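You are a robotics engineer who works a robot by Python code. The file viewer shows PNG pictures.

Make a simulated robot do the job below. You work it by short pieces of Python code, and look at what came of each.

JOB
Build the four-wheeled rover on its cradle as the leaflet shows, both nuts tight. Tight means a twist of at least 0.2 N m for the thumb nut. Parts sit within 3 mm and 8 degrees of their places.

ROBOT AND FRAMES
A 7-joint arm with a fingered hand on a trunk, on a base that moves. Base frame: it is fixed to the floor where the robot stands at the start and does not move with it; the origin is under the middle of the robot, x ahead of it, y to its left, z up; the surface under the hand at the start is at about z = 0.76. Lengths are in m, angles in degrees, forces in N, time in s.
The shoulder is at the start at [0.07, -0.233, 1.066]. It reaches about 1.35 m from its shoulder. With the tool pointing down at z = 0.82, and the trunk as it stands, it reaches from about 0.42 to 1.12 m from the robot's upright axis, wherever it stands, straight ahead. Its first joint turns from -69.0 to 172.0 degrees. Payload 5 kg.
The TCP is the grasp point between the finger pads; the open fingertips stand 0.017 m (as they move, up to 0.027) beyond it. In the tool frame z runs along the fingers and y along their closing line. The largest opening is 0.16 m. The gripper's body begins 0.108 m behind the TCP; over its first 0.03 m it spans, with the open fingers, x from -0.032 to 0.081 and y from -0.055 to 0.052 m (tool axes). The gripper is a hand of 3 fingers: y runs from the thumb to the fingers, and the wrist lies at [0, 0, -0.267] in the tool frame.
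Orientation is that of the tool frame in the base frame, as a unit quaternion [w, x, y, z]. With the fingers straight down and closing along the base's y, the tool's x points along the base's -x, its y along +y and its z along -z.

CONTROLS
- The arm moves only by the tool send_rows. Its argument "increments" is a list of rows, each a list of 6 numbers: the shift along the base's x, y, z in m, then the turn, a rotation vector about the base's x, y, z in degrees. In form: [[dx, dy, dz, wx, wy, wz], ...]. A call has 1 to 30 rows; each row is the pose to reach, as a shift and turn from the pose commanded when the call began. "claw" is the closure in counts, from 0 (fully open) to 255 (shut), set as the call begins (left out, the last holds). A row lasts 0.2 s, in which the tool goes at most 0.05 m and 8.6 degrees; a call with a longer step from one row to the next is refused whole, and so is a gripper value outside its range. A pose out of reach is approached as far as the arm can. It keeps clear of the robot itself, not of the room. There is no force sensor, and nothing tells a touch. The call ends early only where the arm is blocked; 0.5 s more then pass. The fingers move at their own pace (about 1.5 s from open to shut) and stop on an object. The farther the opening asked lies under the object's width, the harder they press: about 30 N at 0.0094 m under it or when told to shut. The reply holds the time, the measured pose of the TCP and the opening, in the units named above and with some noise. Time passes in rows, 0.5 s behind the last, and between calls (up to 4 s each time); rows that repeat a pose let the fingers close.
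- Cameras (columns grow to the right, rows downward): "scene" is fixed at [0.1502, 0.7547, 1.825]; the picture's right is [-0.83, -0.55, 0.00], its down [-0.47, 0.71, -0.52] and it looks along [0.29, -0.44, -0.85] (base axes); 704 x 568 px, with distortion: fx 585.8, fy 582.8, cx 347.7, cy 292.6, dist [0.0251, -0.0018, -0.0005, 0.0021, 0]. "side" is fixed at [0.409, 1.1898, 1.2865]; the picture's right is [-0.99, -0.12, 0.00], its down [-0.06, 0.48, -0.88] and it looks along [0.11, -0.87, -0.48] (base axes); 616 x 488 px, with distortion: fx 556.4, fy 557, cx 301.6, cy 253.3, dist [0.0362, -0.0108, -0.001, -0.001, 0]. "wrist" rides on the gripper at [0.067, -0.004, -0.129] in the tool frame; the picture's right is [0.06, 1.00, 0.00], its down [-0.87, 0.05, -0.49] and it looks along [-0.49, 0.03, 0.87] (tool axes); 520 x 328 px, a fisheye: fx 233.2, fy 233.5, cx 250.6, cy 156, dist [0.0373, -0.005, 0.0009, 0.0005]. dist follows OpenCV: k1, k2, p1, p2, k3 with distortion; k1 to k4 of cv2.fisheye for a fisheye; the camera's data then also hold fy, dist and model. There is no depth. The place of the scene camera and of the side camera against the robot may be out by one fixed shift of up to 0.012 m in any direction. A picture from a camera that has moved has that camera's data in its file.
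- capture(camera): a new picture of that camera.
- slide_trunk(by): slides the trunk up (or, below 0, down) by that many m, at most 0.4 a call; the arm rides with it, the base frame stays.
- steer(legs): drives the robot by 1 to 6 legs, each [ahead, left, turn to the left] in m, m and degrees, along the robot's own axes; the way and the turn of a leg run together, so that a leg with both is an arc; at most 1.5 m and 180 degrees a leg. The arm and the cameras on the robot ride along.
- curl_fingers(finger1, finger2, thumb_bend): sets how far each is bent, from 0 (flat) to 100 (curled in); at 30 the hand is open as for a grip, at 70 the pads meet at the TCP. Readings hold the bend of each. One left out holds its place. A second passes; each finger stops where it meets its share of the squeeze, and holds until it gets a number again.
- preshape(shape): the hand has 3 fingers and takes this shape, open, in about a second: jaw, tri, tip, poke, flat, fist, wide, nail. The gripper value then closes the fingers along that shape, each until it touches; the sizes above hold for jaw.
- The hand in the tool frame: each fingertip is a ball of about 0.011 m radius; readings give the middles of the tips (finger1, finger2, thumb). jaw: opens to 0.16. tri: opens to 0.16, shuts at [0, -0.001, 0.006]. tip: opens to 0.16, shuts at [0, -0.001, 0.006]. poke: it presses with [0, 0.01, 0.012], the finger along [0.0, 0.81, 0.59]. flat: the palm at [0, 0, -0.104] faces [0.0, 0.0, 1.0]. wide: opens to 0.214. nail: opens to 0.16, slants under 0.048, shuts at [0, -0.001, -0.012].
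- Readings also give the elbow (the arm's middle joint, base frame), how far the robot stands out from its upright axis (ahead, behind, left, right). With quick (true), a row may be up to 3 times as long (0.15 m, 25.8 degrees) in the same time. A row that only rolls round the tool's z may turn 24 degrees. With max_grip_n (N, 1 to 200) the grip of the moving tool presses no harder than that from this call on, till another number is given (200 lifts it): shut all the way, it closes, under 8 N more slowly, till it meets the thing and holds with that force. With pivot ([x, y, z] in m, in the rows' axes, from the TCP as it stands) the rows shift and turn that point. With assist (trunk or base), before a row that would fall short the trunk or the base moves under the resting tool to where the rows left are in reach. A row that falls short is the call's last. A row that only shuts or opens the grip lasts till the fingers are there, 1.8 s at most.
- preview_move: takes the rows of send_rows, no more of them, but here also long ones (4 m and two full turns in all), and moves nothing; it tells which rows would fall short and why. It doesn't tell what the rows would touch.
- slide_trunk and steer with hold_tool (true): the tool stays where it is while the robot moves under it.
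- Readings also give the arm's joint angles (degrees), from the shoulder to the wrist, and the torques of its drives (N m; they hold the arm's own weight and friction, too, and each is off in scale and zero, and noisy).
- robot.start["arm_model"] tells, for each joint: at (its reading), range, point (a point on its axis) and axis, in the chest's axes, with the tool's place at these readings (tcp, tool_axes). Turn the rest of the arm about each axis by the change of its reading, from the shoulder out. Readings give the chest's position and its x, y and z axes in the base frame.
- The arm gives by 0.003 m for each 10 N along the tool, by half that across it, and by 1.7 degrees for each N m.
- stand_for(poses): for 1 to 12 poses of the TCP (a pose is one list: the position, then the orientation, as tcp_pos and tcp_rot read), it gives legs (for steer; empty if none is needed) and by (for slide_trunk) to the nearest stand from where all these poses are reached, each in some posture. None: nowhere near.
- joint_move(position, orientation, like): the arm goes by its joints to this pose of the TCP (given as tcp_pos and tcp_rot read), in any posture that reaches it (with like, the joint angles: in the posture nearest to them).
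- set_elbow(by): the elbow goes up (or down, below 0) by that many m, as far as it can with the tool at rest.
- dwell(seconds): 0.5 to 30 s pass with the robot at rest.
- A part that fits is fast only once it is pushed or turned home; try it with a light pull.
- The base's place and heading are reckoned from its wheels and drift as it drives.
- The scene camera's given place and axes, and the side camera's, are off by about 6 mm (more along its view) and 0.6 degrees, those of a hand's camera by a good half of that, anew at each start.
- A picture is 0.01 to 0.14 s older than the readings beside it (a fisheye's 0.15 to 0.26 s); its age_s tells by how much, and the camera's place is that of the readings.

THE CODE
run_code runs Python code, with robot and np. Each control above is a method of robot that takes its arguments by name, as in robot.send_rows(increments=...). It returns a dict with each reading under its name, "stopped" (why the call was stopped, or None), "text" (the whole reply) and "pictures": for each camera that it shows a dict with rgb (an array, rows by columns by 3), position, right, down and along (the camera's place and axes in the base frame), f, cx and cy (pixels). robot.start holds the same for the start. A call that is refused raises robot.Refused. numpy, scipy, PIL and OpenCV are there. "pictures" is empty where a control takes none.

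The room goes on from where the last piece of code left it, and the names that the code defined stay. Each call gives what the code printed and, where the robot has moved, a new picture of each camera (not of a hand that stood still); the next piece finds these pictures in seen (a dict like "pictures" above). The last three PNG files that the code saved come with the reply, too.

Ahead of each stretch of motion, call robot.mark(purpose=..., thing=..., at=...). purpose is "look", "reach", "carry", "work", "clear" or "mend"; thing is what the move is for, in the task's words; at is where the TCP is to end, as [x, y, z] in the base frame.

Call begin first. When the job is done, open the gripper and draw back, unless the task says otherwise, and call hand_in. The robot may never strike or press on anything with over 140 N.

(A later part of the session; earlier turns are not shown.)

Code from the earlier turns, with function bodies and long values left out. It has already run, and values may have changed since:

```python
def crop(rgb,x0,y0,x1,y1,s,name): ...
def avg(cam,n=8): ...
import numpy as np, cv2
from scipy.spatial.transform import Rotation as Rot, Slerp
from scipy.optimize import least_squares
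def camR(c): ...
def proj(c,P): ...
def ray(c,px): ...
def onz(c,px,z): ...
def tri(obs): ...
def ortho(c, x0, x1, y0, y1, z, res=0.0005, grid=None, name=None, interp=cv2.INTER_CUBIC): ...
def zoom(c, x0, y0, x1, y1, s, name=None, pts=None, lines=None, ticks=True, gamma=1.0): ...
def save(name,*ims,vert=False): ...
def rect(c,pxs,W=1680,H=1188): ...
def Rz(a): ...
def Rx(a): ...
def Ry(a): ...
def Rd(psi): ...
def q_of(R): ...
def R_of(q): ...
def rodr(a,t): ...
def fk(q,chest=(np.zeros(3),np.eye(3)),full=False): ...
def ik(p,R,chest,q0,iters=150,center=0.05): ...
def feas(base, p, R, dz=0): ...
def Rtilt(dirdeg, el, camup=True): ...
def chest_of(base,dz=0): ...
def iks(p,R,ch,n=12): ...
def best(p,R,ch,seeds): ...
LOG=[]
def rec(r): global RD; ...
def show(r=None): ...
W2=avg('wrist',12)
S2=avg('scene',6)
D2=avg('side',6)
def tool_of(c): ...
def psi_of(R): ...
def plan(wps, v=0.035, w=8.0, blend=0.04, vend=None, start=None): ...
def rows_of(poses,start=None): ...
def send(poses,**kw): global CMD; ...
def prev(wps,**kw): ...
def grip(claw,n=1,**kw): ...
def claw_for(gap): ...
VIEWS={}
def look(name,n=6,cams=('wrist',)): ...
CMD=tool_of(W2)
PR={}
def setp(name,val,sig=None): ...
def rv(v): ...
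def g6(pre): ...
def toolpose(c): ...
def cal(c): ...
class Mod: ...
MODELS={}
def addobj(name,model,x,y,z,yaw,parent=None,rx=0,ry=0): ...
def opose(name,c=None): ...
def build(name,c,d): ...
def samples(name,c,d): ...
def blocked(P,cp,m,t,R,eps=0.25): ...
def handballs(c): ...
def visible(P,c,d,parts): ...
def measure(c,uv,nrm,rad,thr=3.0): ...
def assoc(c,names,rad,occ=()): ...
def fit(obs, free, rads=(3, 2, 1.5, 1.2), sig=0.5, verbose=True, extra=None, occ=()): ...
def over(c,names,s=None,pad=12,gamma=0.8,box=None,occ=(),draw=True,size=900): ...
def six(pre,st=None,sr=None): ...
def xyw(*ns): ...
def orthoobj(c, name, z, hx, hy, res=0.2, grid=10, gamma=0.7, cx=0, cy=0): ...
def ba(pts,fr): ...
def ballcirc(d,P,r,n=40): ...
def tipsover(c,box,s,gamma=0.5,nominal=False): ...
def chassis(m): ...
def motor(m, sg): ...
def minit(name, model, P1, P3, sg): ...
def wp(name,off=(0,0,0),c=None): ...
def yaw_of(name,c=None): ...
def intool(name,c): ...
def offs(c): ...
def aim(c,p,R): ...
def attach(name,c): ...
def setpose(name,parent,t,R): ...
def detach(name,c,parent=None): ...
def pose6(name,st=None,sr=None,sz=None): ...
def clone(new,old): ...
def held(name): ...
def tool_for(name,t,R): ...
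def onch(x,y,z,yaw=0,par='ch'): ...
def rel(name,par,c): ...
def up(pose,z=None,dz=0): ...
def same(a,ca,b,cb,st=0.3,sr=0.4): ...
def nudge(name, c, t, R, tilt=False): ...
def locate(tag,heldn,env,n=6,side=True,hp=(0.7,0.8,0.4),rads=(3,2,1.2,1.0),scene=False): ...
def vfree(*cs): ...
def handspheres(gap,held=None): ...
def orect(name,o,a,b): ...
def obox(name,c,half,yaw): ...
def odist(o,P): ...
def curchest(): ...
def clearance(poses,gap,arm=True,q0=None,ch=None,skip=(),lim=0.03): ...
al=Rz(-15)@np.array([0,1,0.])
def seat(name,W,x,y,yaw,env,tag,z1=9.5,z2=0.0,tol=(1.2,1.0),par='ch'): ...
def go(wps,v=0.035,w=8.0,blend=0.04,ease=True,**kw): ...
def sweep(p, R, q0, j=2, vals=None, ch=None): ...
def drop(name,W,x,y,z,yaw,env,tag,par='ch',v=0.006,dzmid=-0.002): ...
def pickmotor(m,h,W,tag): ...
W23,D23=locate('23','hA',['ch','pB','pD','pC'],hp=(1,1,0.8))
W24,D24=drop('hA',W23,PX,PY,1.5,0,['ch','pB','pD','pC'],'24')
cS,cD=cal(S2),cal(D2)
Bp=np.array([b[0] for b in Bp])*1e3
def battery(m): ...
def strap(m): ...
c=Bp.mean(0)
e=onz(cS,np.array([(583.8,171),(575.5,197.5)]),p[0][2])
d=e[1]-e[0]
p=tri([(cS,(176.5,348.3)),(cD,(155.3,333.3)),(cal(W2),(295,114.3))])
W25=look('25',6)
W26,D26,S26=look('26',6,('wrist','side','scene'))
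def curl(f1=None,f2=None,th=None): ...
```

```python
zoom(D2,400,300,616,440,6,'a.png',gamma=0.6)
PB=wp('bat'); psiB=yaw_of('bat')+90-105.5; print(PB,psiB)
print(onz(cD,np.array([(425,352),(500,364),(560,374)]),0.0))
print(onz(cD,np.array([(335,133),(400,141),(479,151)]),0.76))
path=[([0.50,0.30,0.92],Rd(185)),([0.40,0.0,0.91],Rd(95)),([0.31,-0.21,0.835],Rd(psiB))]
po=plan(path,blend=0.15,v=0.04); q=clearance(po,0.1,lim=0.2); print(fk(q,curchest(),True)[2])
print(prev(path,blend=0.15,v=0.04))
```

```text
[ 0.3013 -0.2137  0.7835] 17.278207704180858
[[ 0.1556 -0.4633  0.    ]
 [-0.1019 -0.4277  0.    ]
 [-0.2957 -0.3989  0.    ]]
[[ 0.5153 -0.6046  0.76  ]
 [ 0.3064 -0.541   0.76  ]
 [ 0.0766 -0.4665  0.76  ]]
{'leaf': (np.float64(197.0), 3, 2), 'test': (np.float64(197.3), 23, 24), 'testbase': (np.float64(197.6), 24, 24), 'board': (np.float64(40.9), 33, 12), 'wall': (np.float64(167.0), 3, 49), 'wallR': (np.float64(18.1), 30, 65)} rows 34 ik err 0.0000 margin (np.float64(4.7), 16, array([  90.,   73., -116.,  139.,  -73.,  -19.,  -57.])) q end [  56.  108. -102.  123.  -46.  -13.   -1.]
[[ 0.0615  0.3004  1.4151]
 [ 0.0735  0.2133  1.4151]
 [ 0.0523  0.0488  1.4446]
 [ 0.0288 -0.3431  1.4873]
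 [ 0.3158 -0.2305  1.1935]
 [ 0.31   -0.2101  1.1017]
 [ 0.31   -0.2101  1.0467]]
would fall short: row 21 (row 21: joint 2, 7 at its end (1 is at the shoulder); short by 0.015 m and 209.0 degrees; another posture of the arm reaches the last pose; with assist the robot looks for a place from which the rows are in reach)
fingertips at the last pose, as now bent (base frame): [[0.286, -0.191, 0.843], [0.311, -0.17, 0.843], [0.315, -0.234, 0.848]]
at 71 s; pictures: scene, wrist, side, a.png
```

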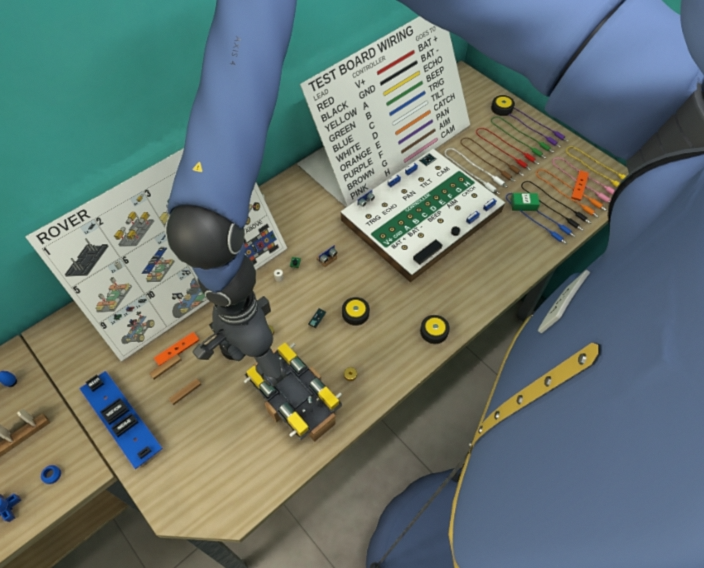

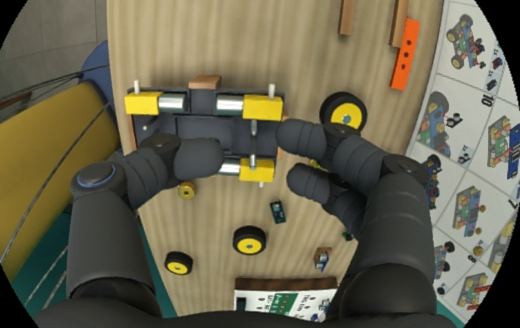

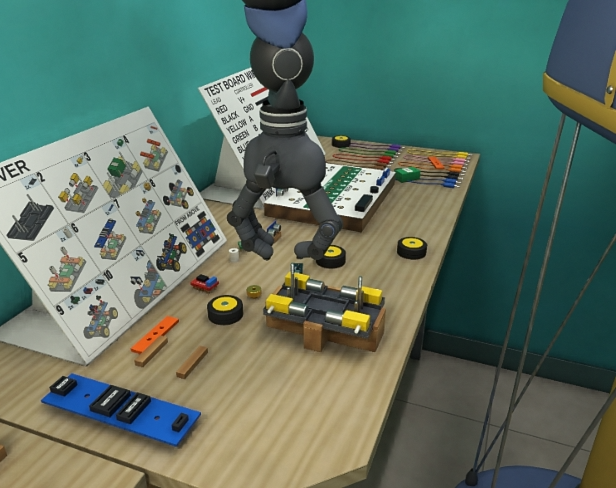

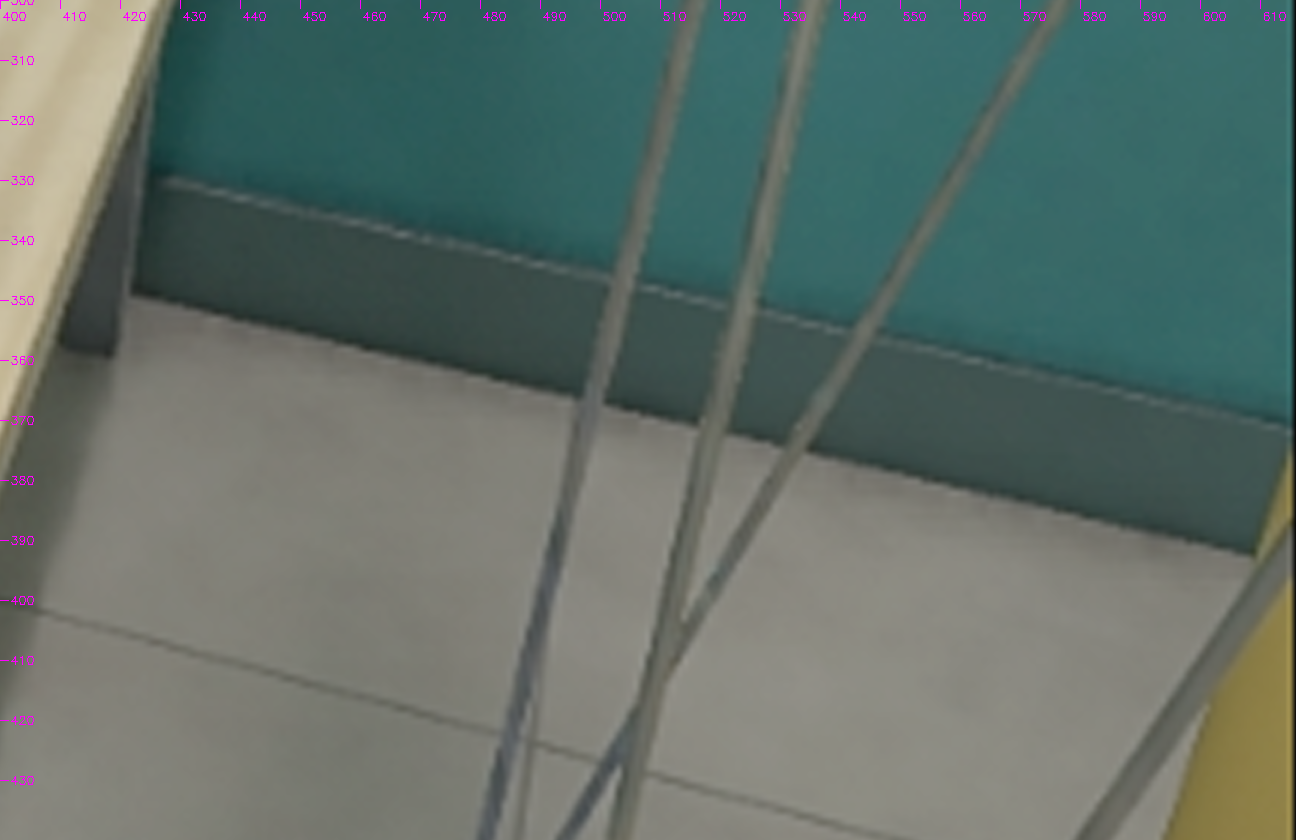

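```python
Wl=onz(cD,np.array([(422,349),(520,371.5),(608,392.5)]),0.0); print(Wl, Wl@al, np.array([0.6149,-0.5886,0])@al, np.array(robot.start['elbow'])@al)
def rows_of(poses,start=None):
    p0,R0_=start or CMD; out=[]; last=np.zeros(3)
    for p,R in poses:
        w=np.degrees(Rot.from_matrix(R@R0_.T).as_rotvec()); n=np.linalg.norm(w)
        if n>1e-6:
            w2=w*(n-360)/n
            if np.linalg.norm(w2-last)<np.linalg.norm(w-last): w=w2
        last=w; out.append([float(x) for x in np.r_[p-p0,w]])
    return out
print(prev(path,blend=0.15,v=0.04).split('\n')[0])
def sweep2(p,R,q0,vals,j=2):
    q=np.array(q0,float); ch=curchest()
    for v in vals:
        def f(x):
            qq=np.insert(x,j,v); pp,RR=fk(qq,ch); return np.r_[pp-p,0.3*Rot.from_matrix(R@RR.T).as_rotvec()]
        s=least_squares(f,np.delete(q,j)); q=np.insert(s.x,j,v); e=fk(q,ch,True)[2][3]
        print(np.round(q),'err %.4f'%np.linalg.norm(s.fun),'elbow',np.round(e,3),'to wall %.3f'%(e@al+0.425))
sweep2(np.array([0.301,-0.214,0.785]),Rd(17),[56,108,-102,123,-46,-13,-1],[-85,-100,-115,-130,-145]); print()
sweep2(np.array([0.215,-0.344,0.762]),Rd(11),[56,108,-102,123,-46,-13,-1],[-85,-100,-115,-130,-145]); print()
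sweep2(np.array([0.49,-0.485,0.78]),Rd(0),[56,108,-102,90,-46,-13,-1],[-85,-100,-115,-130,-145])
```

```text
[[ 0.1652 -0.4796  0.    ]
 [-0.1628 -0.3952  0.    ]
 [-0.4252 -0.3238  0.    ]] [-0.4205 -0.4239 -0.4228] -0.4093961105202055 -0.3397280438636447
every row is in reach
[ 25. 104. -85. 120. -31. -13.   0.] err 0.0000 elbow [ 0.111 -0.341  1.506] to wall 0.124
[  45.  104. -100.  119.  -37.  -14.   -2.] err 0.0000 elbow [ 0.074 -0.346  1.482] to wall 0.110
[  66.  106. -115.  119.  -43.  -15.   -4.] err 0.0000 elbow [ 0.033 -0.347  1.451] to wall 0.098
[  90.  111. -130.  119.  -54.  -18.   -7.] err 0.0000 elbow [-0.026 -0.34   1.39 ] to wall 0.090
[ 123.  121. -145.  116.  -78.  -27.   -8.] err 0.0289 elbow [-0.066 -0.303  1.24 ] to wall 0.115

[  5. 107. -85. 108.  -9.  -1.  -1.] err 0.0000 elbow [ 0.142 -0.331  1.542] to wall 0.142
[  27.  107. -100.  108.  -18.   -2.   -5.] err 0.0000 elbow [ 0.084 -0.338  1.528] to wall 0.120
[  52.  110. -115.  108.  -28.   -4.  -10.] err 0.0000 elbow [ 0.017 -0.34   1.5  ] to wall 0.101
[  89.  120. -130.  107.  -50.  -10.  -20.] err 0.0000 elbow [-0.109 -0.319  1.398] to wall 0.089
[ 107.  117. -145.  101.  -58.  -17.  -19.] err 0.0739 elbow [-0.068 -0.322  1.316] to wall 0.096

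[ 44.  91. -85.  72. -51.  12.  -6.] err 0.0000 elbow [ 0.176 -0.34   1.395] to wall 0.142
[  59.   91. -100.   72.  -51.   12.   -6.] err 0.0000 elbow [ 0.175 -0.34   1.394] to wall 0.142
[  75.   91. -115.   72.  -51.   12.   -6.] err 0.0000 elbow [ 0.174 -0.34   1.393] to wall 0.142
[  90.   91. -130.   72.  -51.   11.   -7.] err 0.0000 elbow [ 0.173 -0.34   1.391] to wall 0.141
[ 105.   91. -145.   72.  -52.   11.   -7.] err 0.0000 elbow [ 0.172 -0.34   1.389] to wall 0.141
at 71 s; pictures: scene, wrist, side
```

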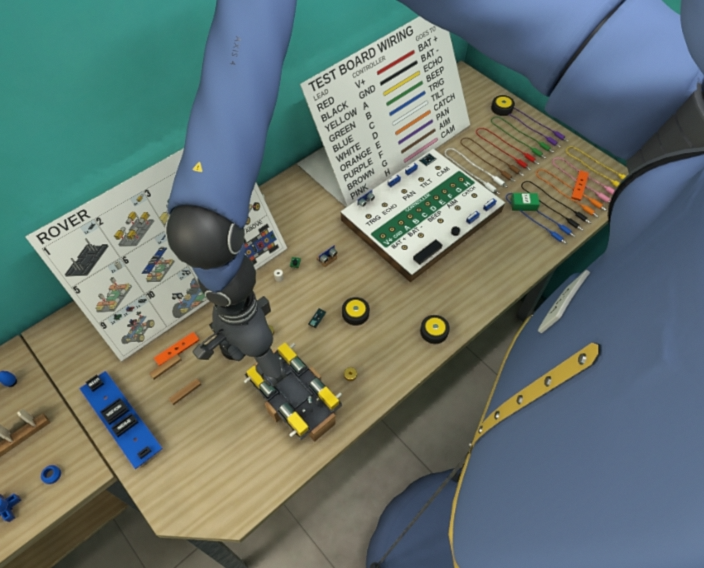

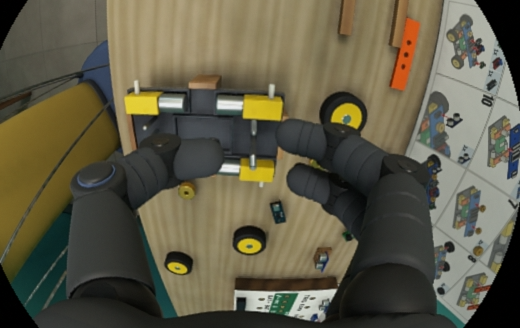

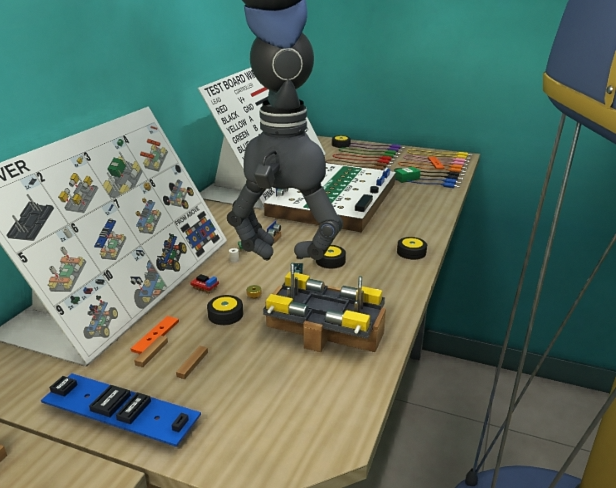

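```python
obox('wallR',np.array([0.1652,-0.4796,1.0])-al*0.11,[2,0.1,1],-15)
def gpose(c,psi,off):
    # tool pose that puts the point off (mm, in the down frame) at c
    return np.array(c)-Rz(psi)@(np.array(off,float)*1e-3),Rd(psi)
hov=gpose([PB[0],PB[1],0.83],psiB,(-7.5,-0.7,0))
path=[([0.50,0.30,0.92],Rd(185)),([0.41,0.0,0.91],Rd(95)),(hov[0]+[0.01,0.03,0.035],Rd(psiB+12)),hov]
go(path,blend=[0.15,0.15,0.03],v=0.04); show(); print(RD['elbow'],RD['bend'],RD['stands out'])
W27,S27,D27=look('27',6,('wrist','scene','side'))
vfree(W27); fit([(W27,['bat'])],xyw('bat'),rads=(6,3,1.5));
for k in pose6('bat',3,1): pass
fit([(W27,['bat']),(S2,['bat']),(D2,['bat'])],pose6('bat')+['b.x','b.y','b.h']+vfree(W27),rads=(2,1.5,1),verbose=2);
save('a.png',over(W27,['bat'],size=700,pad=30),tipsover(D27,(360,100,460,200),7))
```

```text
t 80.7 stop None p [ 0.3065 -0.211   0.8324] psi 17.25 z [ 0.002   0.0003 -1.    ] gap 0.0647 q [91.7, 114.0, -123.5, 122.9, -62.7, -17.7, -4.5] 
  tau [-4.19, -0.2, 12.95, 4.13, -0.38, -0.2, -0.16] tips [[0.0147, 0.0375, 0.0052], [-0.0159, 0.0968, 0.0038], [-0.0004, -0.0398, 0.0054]] base [-0.0282, 0.4374, 7.7] chest [-0.0285, 0.4248, 1.4155]
[-0.0531, -0.335, 1.39] [56.0, 25.0, 56.0] [0.296, 0.28, 0.28, 0.851]
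27 tool [ 0.3083 -0.2097  0.831 ] psi 17.33 z [ 0.0013  0.0007 -1.    ] meas-cmd mm [0.08 1.14 1.  ] deg [ 0.04 -0.08  0.06] gap 0.0647
27wr n96 med0.37
bat.x 302.86(0.11), bat.y -215.39(0.10), bat.yaw 32.34(0.26)
27wr n99 med0.22 | 2sc n93 med0.21 | 2si n96 med0.21
bat.x 301.71(0.35), bat.y -214.86(0.70), bat.z 782.87(0.55), bat.yaw 32.16(0.26), bat.rx -0.45(0.52), bat.ry 0.44(0.53), b.x 28.39(0.19), b.y 17.79(0.14), b.h 23.13(0.94), v27wr.x -1.34(0.47), v27wr.y 1.08(0.74), v27wr.z -0.35(1.02), v27wr.rx 0.02(0.12), v27wr.ry 0.01(0.12), v27wr.rz -0.00(0.12)
at 81 s; pictures: scene, wrist, side, a.png
```

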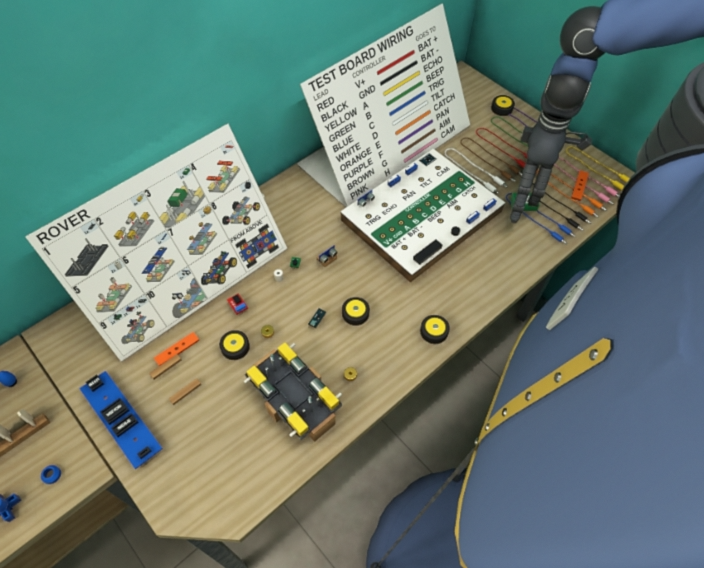

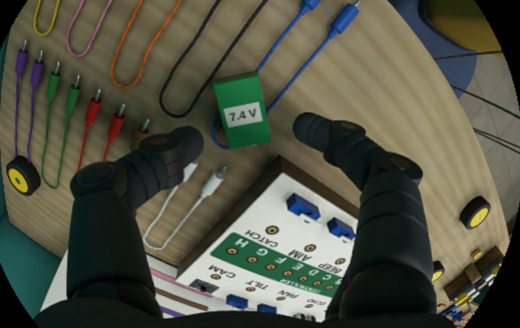

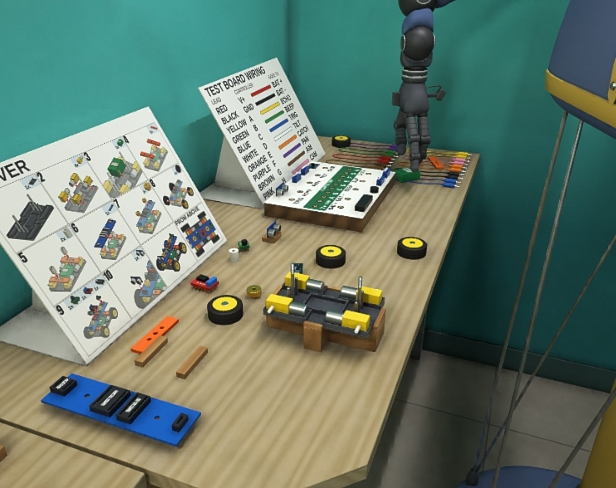

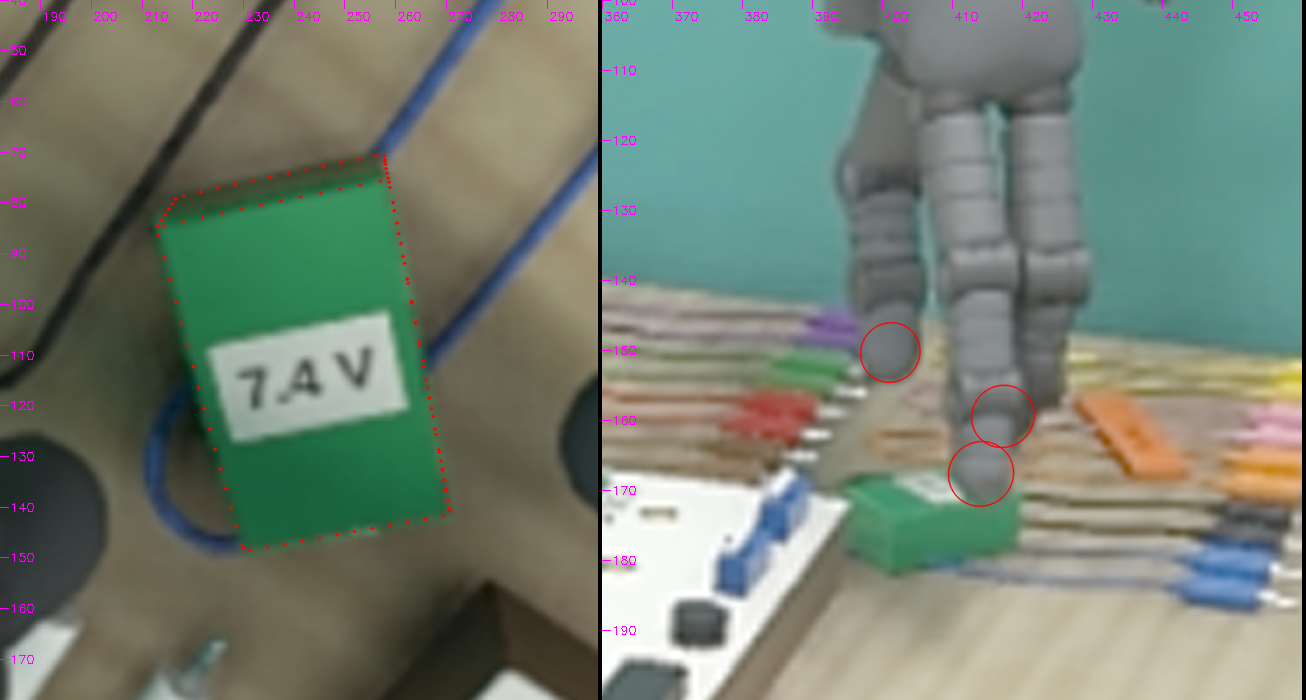

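```python
PB=wp('bat'); psiB=yaw_of('bat')+90-105.8
go([aim(W27,*gpose(PB+[0,0,0.0005],psiB,(-7.7,-0.5,0)))],v=0.02,max_grip_n=14)
curl(64.3,None,64.3); show()
W28=look('28',5)
clone('hbat','bat'); attach('hbat',W28); fit([(W28,['hbat'])],pose6('hbat',2,1.5,1),rads=(5,2,1.2))
save('a.png',over(W28,['hbat'],size=700,pad=40))
```

```text
fingers [62.0, 25.0, 64.0] [[0.0151, 0.0273, 0.0069], [-0.0159, 0.0968, 0.0038], [-0.0002, -0.0254, 0.0059]] 0.0391 None
t 83.4 stop None p [ 0.3092 -0.215   0.7843] psi 16.44 z [-0.0017 -0.0023 -1.    ] gap 0.0391 q [89.8, 110.0, -129.4, 119.2, -54.3, -18.5, -5.1] 
  tau [-2.62, 0.78, 12.2, 3.73, -0.26, -0.1, -0.22] tips [[0.0151, 0.0273, 0.0069], [-0.0159, 0.0968, 0.0038], [-0.0002, -0.0254, 0.0059]] base [-0.0282, 0.4374, 7.7] chest [-0.0272, 0.4249, 1.4166]
28 tool [ 0.3097 -0.2137  0.7847] psi 16.26 z [-0.0003 -0.0012 -1.    ] meas-cmd mm [-0.49  0.7   1.94] deg [-0.02 -0.05 -0.05] gap 0.0391
28wr n71 med0.20
hbat.x -9.07(0.18), hbat.y 0.61(0.10), hbat.z -1.10(0.41), hbat.yaw 16.86(0.23), hbat.rx 0.31(0.66), hbat.ry -0.28(0.51)
at 83 s; pictures: scene, wrist, side, a.png
```

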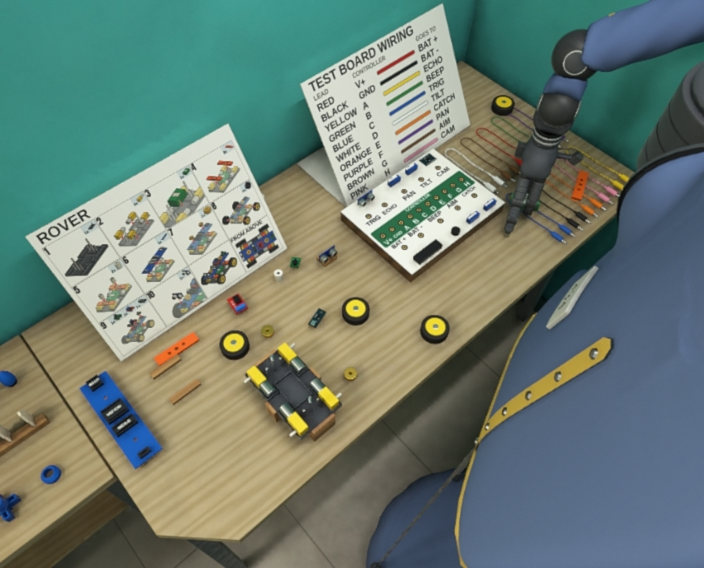

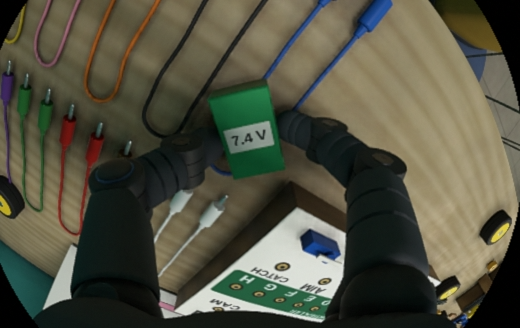

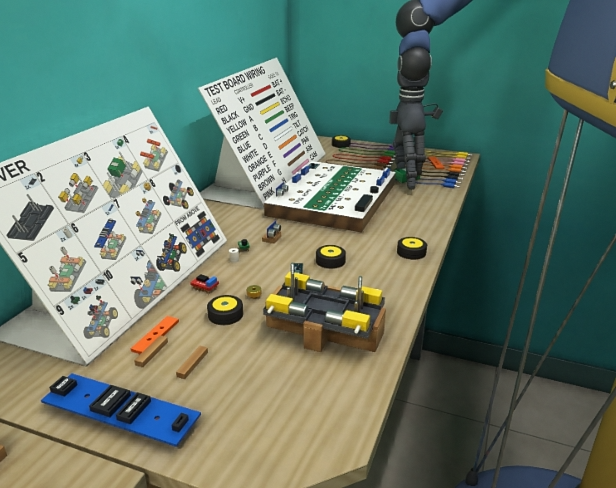

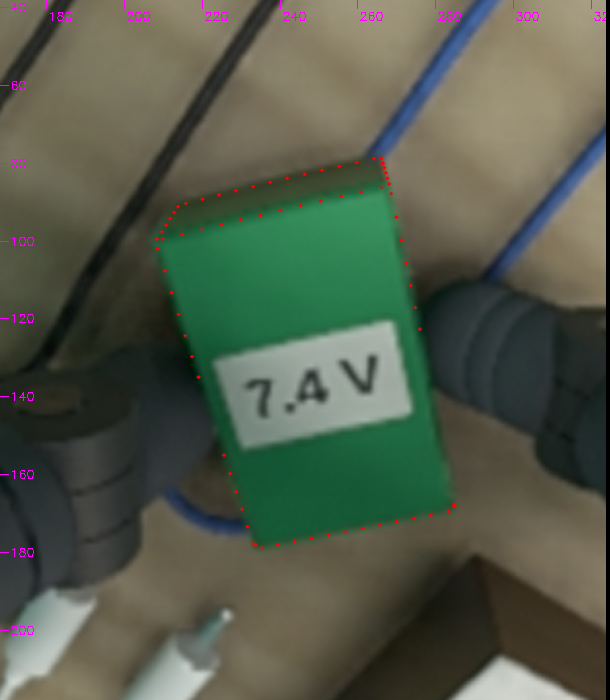

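```python
tgB=tool_for('hbat',*onch(0,0,24+14,0)); print(psi_of(tgB[1]))
robot.mark(purpose='carry',thing='battery',at=[float(x) for x in tgB[0]])
go([up(CMD,dz=0.045)],v=0.02); show()
W29,D29=look('29',5,('wrist','side'))
fit([(W29,['hbat'])],pose6('hbat',2,3,1),rads=(4,2,1.2))
save('a.png',over(W29,['hbat'],size=600,pad=40),over(D29,['hbat'],size=600,pad=15))
```

```text
-31.650376578530672
t 85.0 stop None p [ 0.3074 -0.216   0.8301] psi 16.44 z [-0.0017 -0.0023 -1.    ] gap 0.0383 q [87.9, 112.7, -121.7, 122.3, -60.3, -17.0, -3.6] 
  tau [-3.46, 3.55, 13.44, 3.51, -0.38, 0.01, -0.21] tips [[0.0148, 0.0275, 0.0068], [-0.0159, 0.0968, 0.0038], [0.0004, -0.0238, 0.0042]] base [-0.0282, 0.4374, 7.7] chest [-0.0273, 0.4248, 1.4166]
29 tool [ 0.3096 -0.2159  0.8286] psi 16.37 z [ 0.001  -0.0012 -1.    ] meas-cmd mm [-0.66 -1.47  0.92] deg [-0.01 -0.13  0.06] gap 0.0383
29wr n69 med0.23
hbat.x -9.29(0.17), hbat.y 2.08(0.09), hbat.z 0.42(0.40), hbat.yaw 17.70(0.23), hbat.rx -1.33(0.75), hbat.ry -0.62(0.52)
at 85 s; pictures: scene, wrist, side, a.png
```

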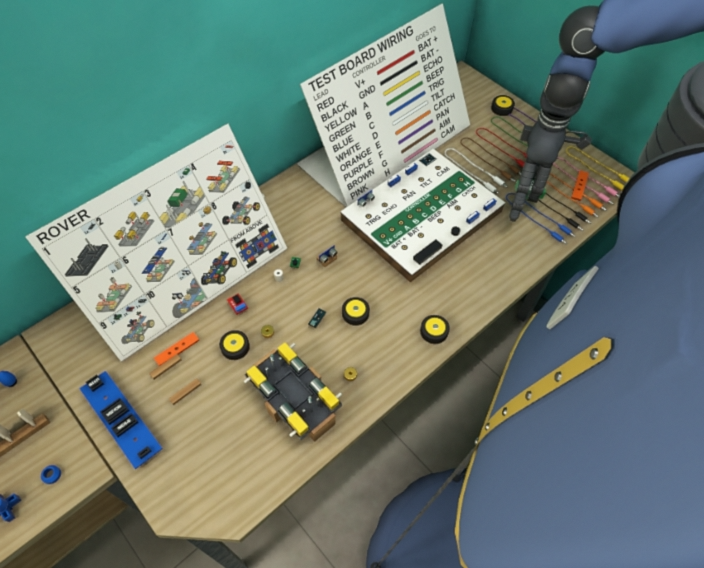

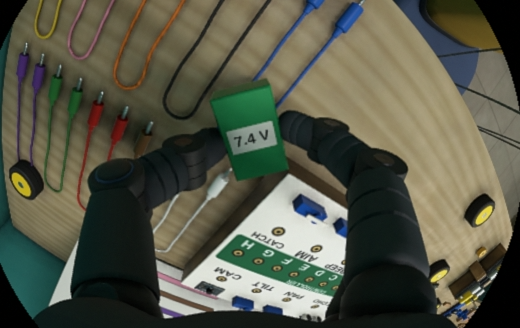

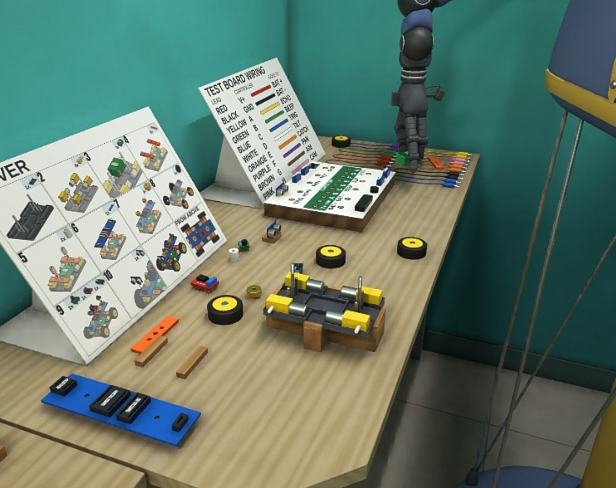

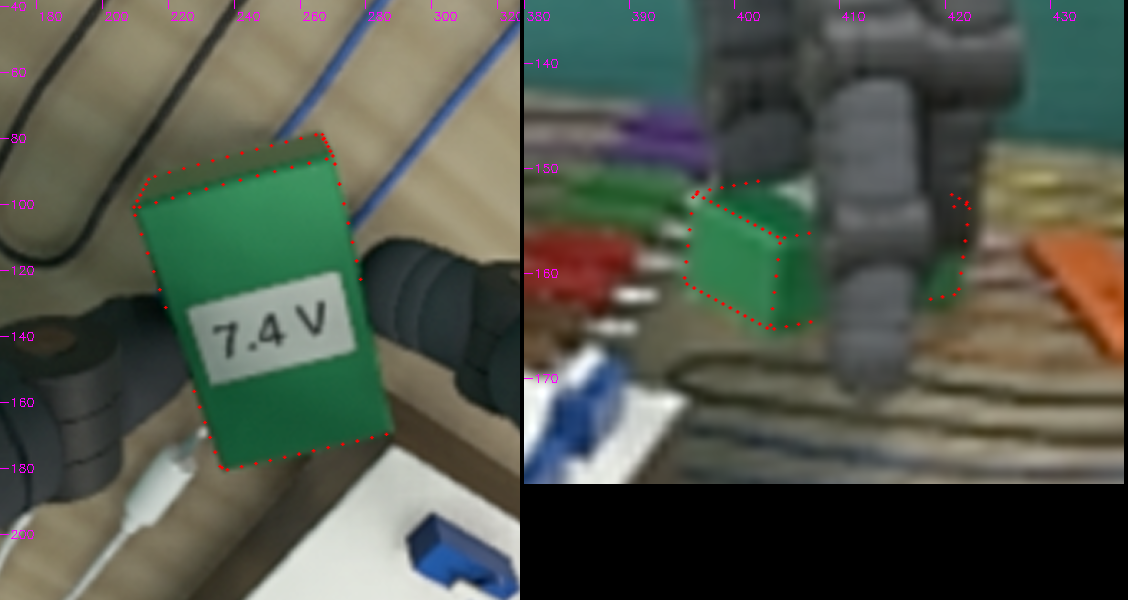

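```python
PR['hbat.rx']=-0.6; PR['hbat.ry']=-0.3
tg=tool_for('hbat',*onch(0,0,24+15,0)); tg=(tg[0]-np.array([-0.002,0.0005,0.001]),tg[1])
path=[([0.345,-0.13,0.885],Rd(12)),([0.43,0.15,0.905],Rd(-10)),up(tg,0.905),tg]
po=plan(path,blend=[0.05,0.1,0.04],v=[0.03,0.035,0.035,0.02]); clearance(po,0.06)
send(po); show()
ENV=['ch','pA','pB','pC','pD']
W30,D30=locate('30','hbat',ENV,hp=(1.5,2,1.5)); print(rel('hbat','ch',W30),offs(W30)[0]*1e3)
save('a.png',over(W30,['hbat','ch'],size=900,gamma=0.6,box=(150,40,370,240),occ=ENV),over(D30,['hbat'],size=600,occ=ENV,pad=20))
```

```text
{'wallR': (np.float64(17.3), 0, 49)} rows 28 ik err 0.0000 margin (np.float64(3.8), 12, array([ 75.,  68., -99., 140., -79., -22.,  89.])) q end [  84.   23. -115.  123.  -69.  -19.  138.]
t 91.7 stop None p [0.467  0.4653 0.8409] psi -32.41 z [ 0.0039  0.0134 -0.9999] gap 0.0386 q [87.6, 22.3, -117.5, 125.5, -67.1, -18.5, 140.4] 
  tau [46.47, 1.89, 12.85, 3.83, -0.32, -0.19, -0.29] tips [[0.0148, 0.0275, 0.0068], [-0.0159, 0.0968, 0.0038], [-0.0002, -0.0231, 0.004]] base [-0.0282, 0.4374, 7.7] chest [-0.022, 0.4301, 1.406]
30 tool [0.47   0.4656 0.8417] psi -32.48 z [ 0.005   0.0119 -0.9999] meas-cmd mm [ 0.26 -0.07  1.27] deg [ 0.02 -0.22  0.02] gap 0.0386
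30wr n681 med0.32 | 30si n65 med0.43
v30wr.x -0.66(0.06), v30wr.y 0.22(0.04), v30wr.z -0.55(0.10), v30wr.rx 0.08(0.07), v30wr.ry 0.05(0.06), v30wr.rz -0.14(0.03), hbat.x -9.56(0.14), hbat.y 2.37(0.10), hbat.z 0.61(0.30), hbat.yaw 18.21(0.25), hbat.rx -0.75(0.77), hbat.ry -1.58(0.53)
(array([ 1.48,  0.44, 38.91]), array([-0.41, -1.31,  0.38])) [-0.3973  0.1477  0.7143]
at 92 s; pictures: scene, wrist, side, a.png
```

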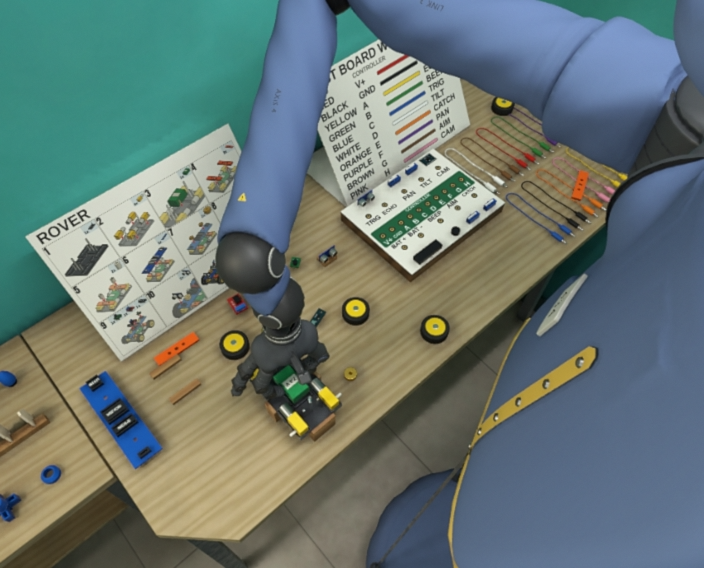

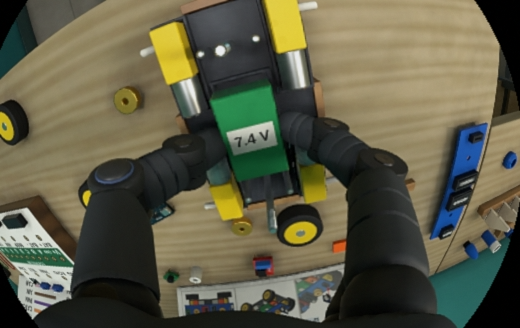

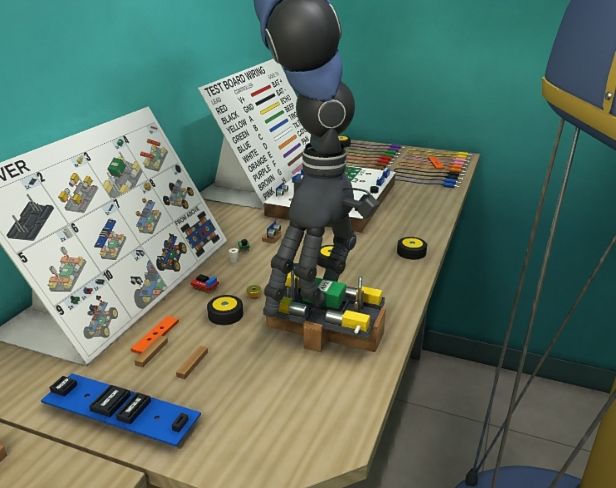

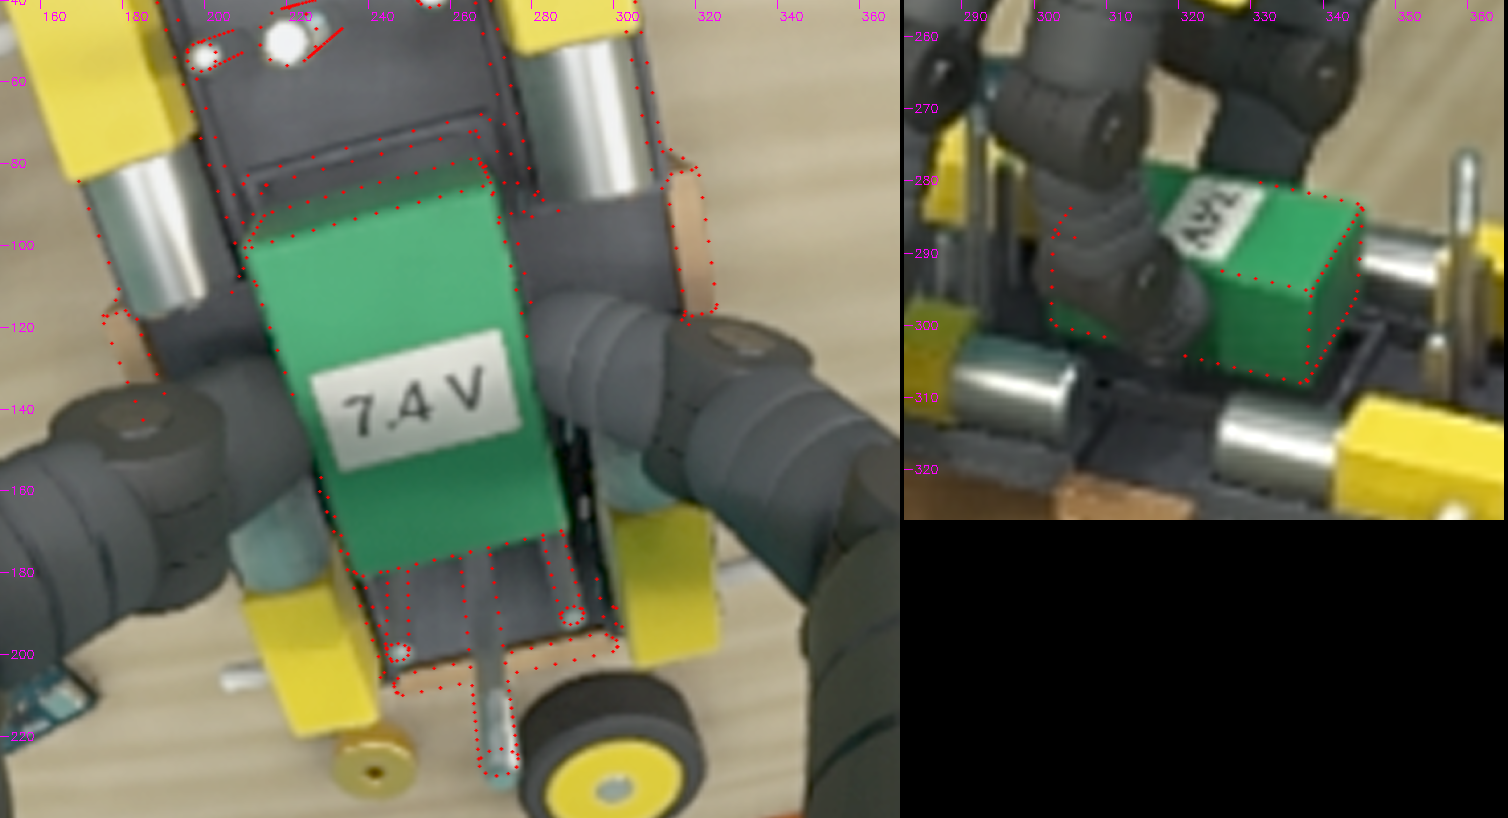

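```python
W31,D31=drop('hbat',W30,-0.2,0,23.8,0,ENV,'31',dzmid=-0.004)
save('a.png',over(W31,['hbat','ch'],size=700,gamma=0.6,box=(170,50,340,210),occ=ENV,draw=False),over(D31,['hbat'],size=700,occ=ENV,pad=20))
```

```text
31 tool [0.4663 0.464  0.8289] psi -32.90 z [ 0.0034  0.0129 -0.9999] meas-cmd mm [-1.61 -1.64  3.54] deg [ 0.07 -0.12 -0.03] gap 0.0386
31wr n688 med0.32 | 31si n40 med0.35
v31wr.x 0.38(0.05), v31wr.y 2.07(0.04), v31wr.z -0.96(0.09), v31wr.rx -0.06(0.07), v31wr.ry 0.14(0.06), v31wr.rz -0.06(0.03), hbat.x -9.42(0.14), hbat.y 3.69(0.10), hbat.z 0.77(0.23), hbat.yaw 18.46(0.26), hbat.rx -1.38(0.55), hbat.ry -2.13(0.40)
(array([-0.52,  1.28, 25.85]), array([-1.3 , -1.47,  0.3 ])) [-1.2253  0.434   2.578 ]
t 92.8 stop None p [0.4661 0.4656 0.828 ] psi -32.88 z [ 0.0045  0.0153 -0.9999] gap 0.0386 q [86.3, 22.4, -117.9, 124.7, -66.6, -19.7, 140.0] 
  tau [44.48, 2.36, 11.94, 4.78, -0.56, 0.02, -0.19] tips [[0.0151, 0.0294, 0.0072], [-0.0159, 0.0968, 0.0038], [0.0002, -0.0222, 0.0043]] base [-0.0282, 0.4374, 7.7] chest [-0.022, 0.4302, 1.4061]
at 93 s; pictures: scene, wrist, side, a.png
```

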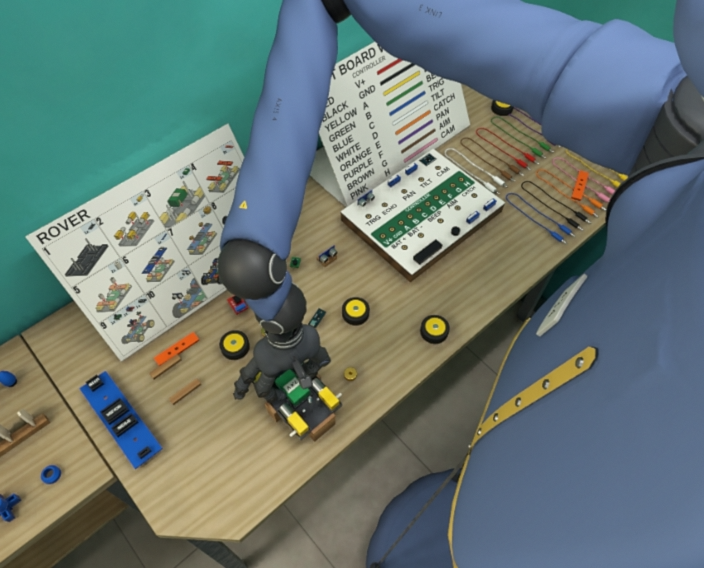

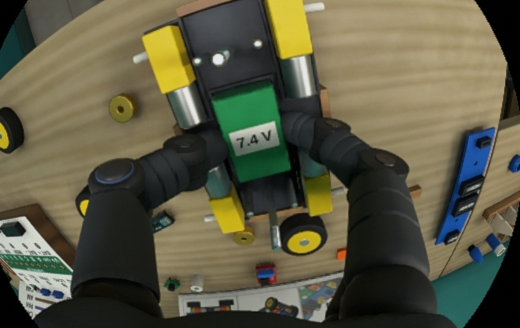

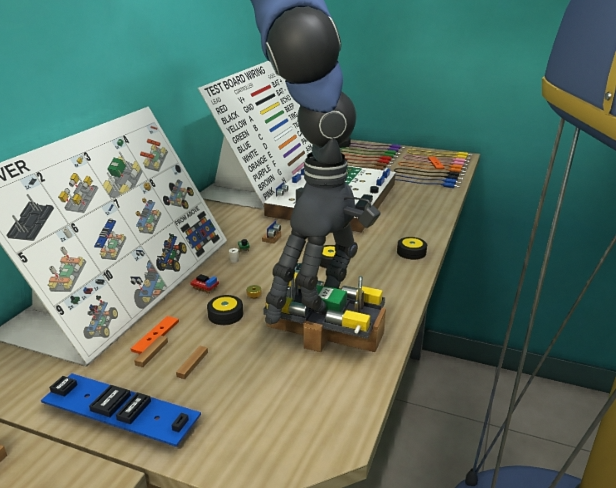

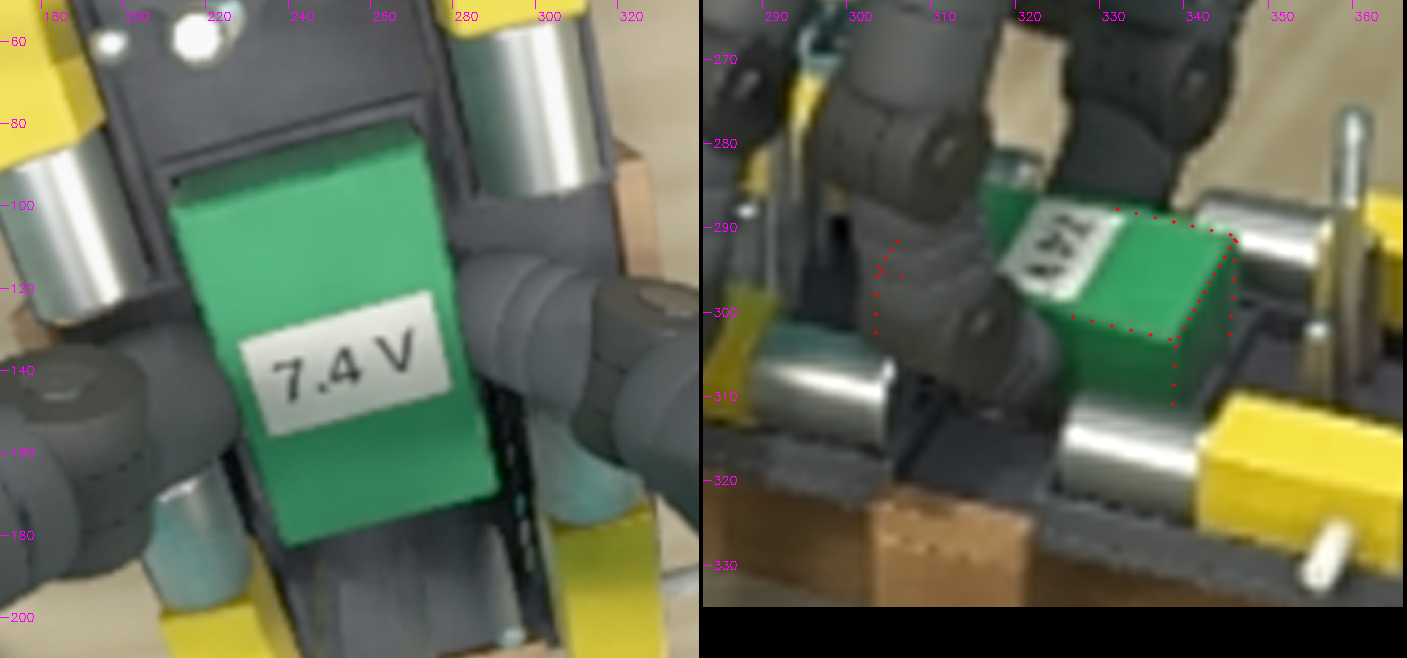

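```python
robot.mark(purpose='clear',thing='battery',at=[float(CMD[0][0]),float(CMD[0][1]),0.90])
detach('hbat',W31,'ch'); clone('pbat','hbat'); PR['pbat.z']=24.5; PR['pbat.rx']=PR['pbat.ry']=0; PR['pbat.y']=0.5
curl(59,None,62)
go([up(CMD,0.905)],v=0.03)
W32,D32,S32=look('32',6,('wrist','side','scene'))
fit([(W32,ENV)],vfree(W32),rads=(3,2),verbose=False,occ=['pbat'])
fit([(W32,ENV+['pbat']),(D32,['pA','pB','pC','pD','pbat'])],vfree(W32)+sum([pose6(n,1,1) for n in['pA','pB','pC','pD','pbat']],[]),rads=(3,1.5,1),occ=['ch']);
def ontool(c,px,x):
    w=VIEWS[c['name'][:-2]+'wr']; p,R=toolpose(w); d=cal(c); o=R.T@(d['position']-p); r=ray(d,np.array(px,float))@R
    return np.round((o+r*((x*1e-3-o[0])/r[...,0])[...,None])*1e3,1)
fit([(W26,ENV)],vfree(W26),rads=(3,1.5,1),verbose=False)
z=lambda a,b:(225+a/9,170+b/9)
print('f1 knuckle',ontool(D26,z(148,640),26),'mid',ontool(D26,z(45,408),27),'tip',ontool(D26,z(318,698),15),'nail',ontool(D26,[z(355,755),z(330,770),z(290,757)],15))
print('th knuckle',ontool(D26,z(875,735),12),'mid',ontool(D26,z(953,520),14),'tip',ontool(D26,z(752,728),0),'nail',ontool(D26,[z(710,808),z(745,818),z(770,805)],0))
save('a.png',over(W32,['pbat','pA','pB','pC','pD'],size=800,occ=['ch']))
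```

```text
fingers [59.0, 25.0, 62.0] [[0.015, 0.0335, 0.0069], [-0.0159, 0.0968, 0.0038], [-0.0001, -0.0276, 0.005]] 0.048 None
32 tool [0.4674 0.4658 0.907 ] psi -33.06 z [ 0.0042  0.0119 -0.9999] meas-cmd mm [-0.5   0.16  1.96] deg [ 0.01 -0.16 -0.19] gap 0.0473
32wr n967 med0.29 | 32si n429 med0.20
pA.x 47.63(0.30), pA.y 36.47(0.30), pA.z 1.34(0.32), pA.yaw -0.07(0.49), pA.rx -1.58(0.76), pA.ry -0.17(0.60), pB.x -46.92(0.20), pB.y -36.26(0.24), pB.z 1.62(0.31), pB.yaw -180.08(0.34), pB.rx -1.08(0.60), pB.ry -0.55(0.60), pC.x 47.79(0.27), pC.y -36.52(0.26), pC.z 1.36(0.33), pC.yaw -0.42(0.42), pC.rx -0.64(0.62), pC.ry -0.45(0.55), pD.x -47.07(0.21), pD.y 36.31(0.26), pD.z 1.61(0.25), pD.yaw -180.53(0.32), pD.rx -0.91(0.71), pD.ry -0.36(0.61), pbat.x 0.04(0.14), pbat.y 0.02(0.11), pbat.z 24.57(0.24), pbat.yaw 0.22(0.24), pbat.rx 0.44(0.47), pbat.ry -0.47(0.46)
f1 knuckle [ 26.   57.4 -21.6] mid [ 27.   72.2 -59.6] tip [ 15.   33.5 -10.3] nail [[15.  27.4 -1.2]
 [15.  31.9  2.5]
 [15.  38.9  1.5]]
th knuckle [ 12.  -59.1 -20.2] mid [ 14.  -71.4 -59.8] tip [  0.  -34.6 -10.5] nail [[  0.  -27.5   5.3]
 [  0.  -33.4   5.9]
 [  0.  -37.6   2.7]]
at 96 s; pictures: scene, wrist, side, a.png
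```

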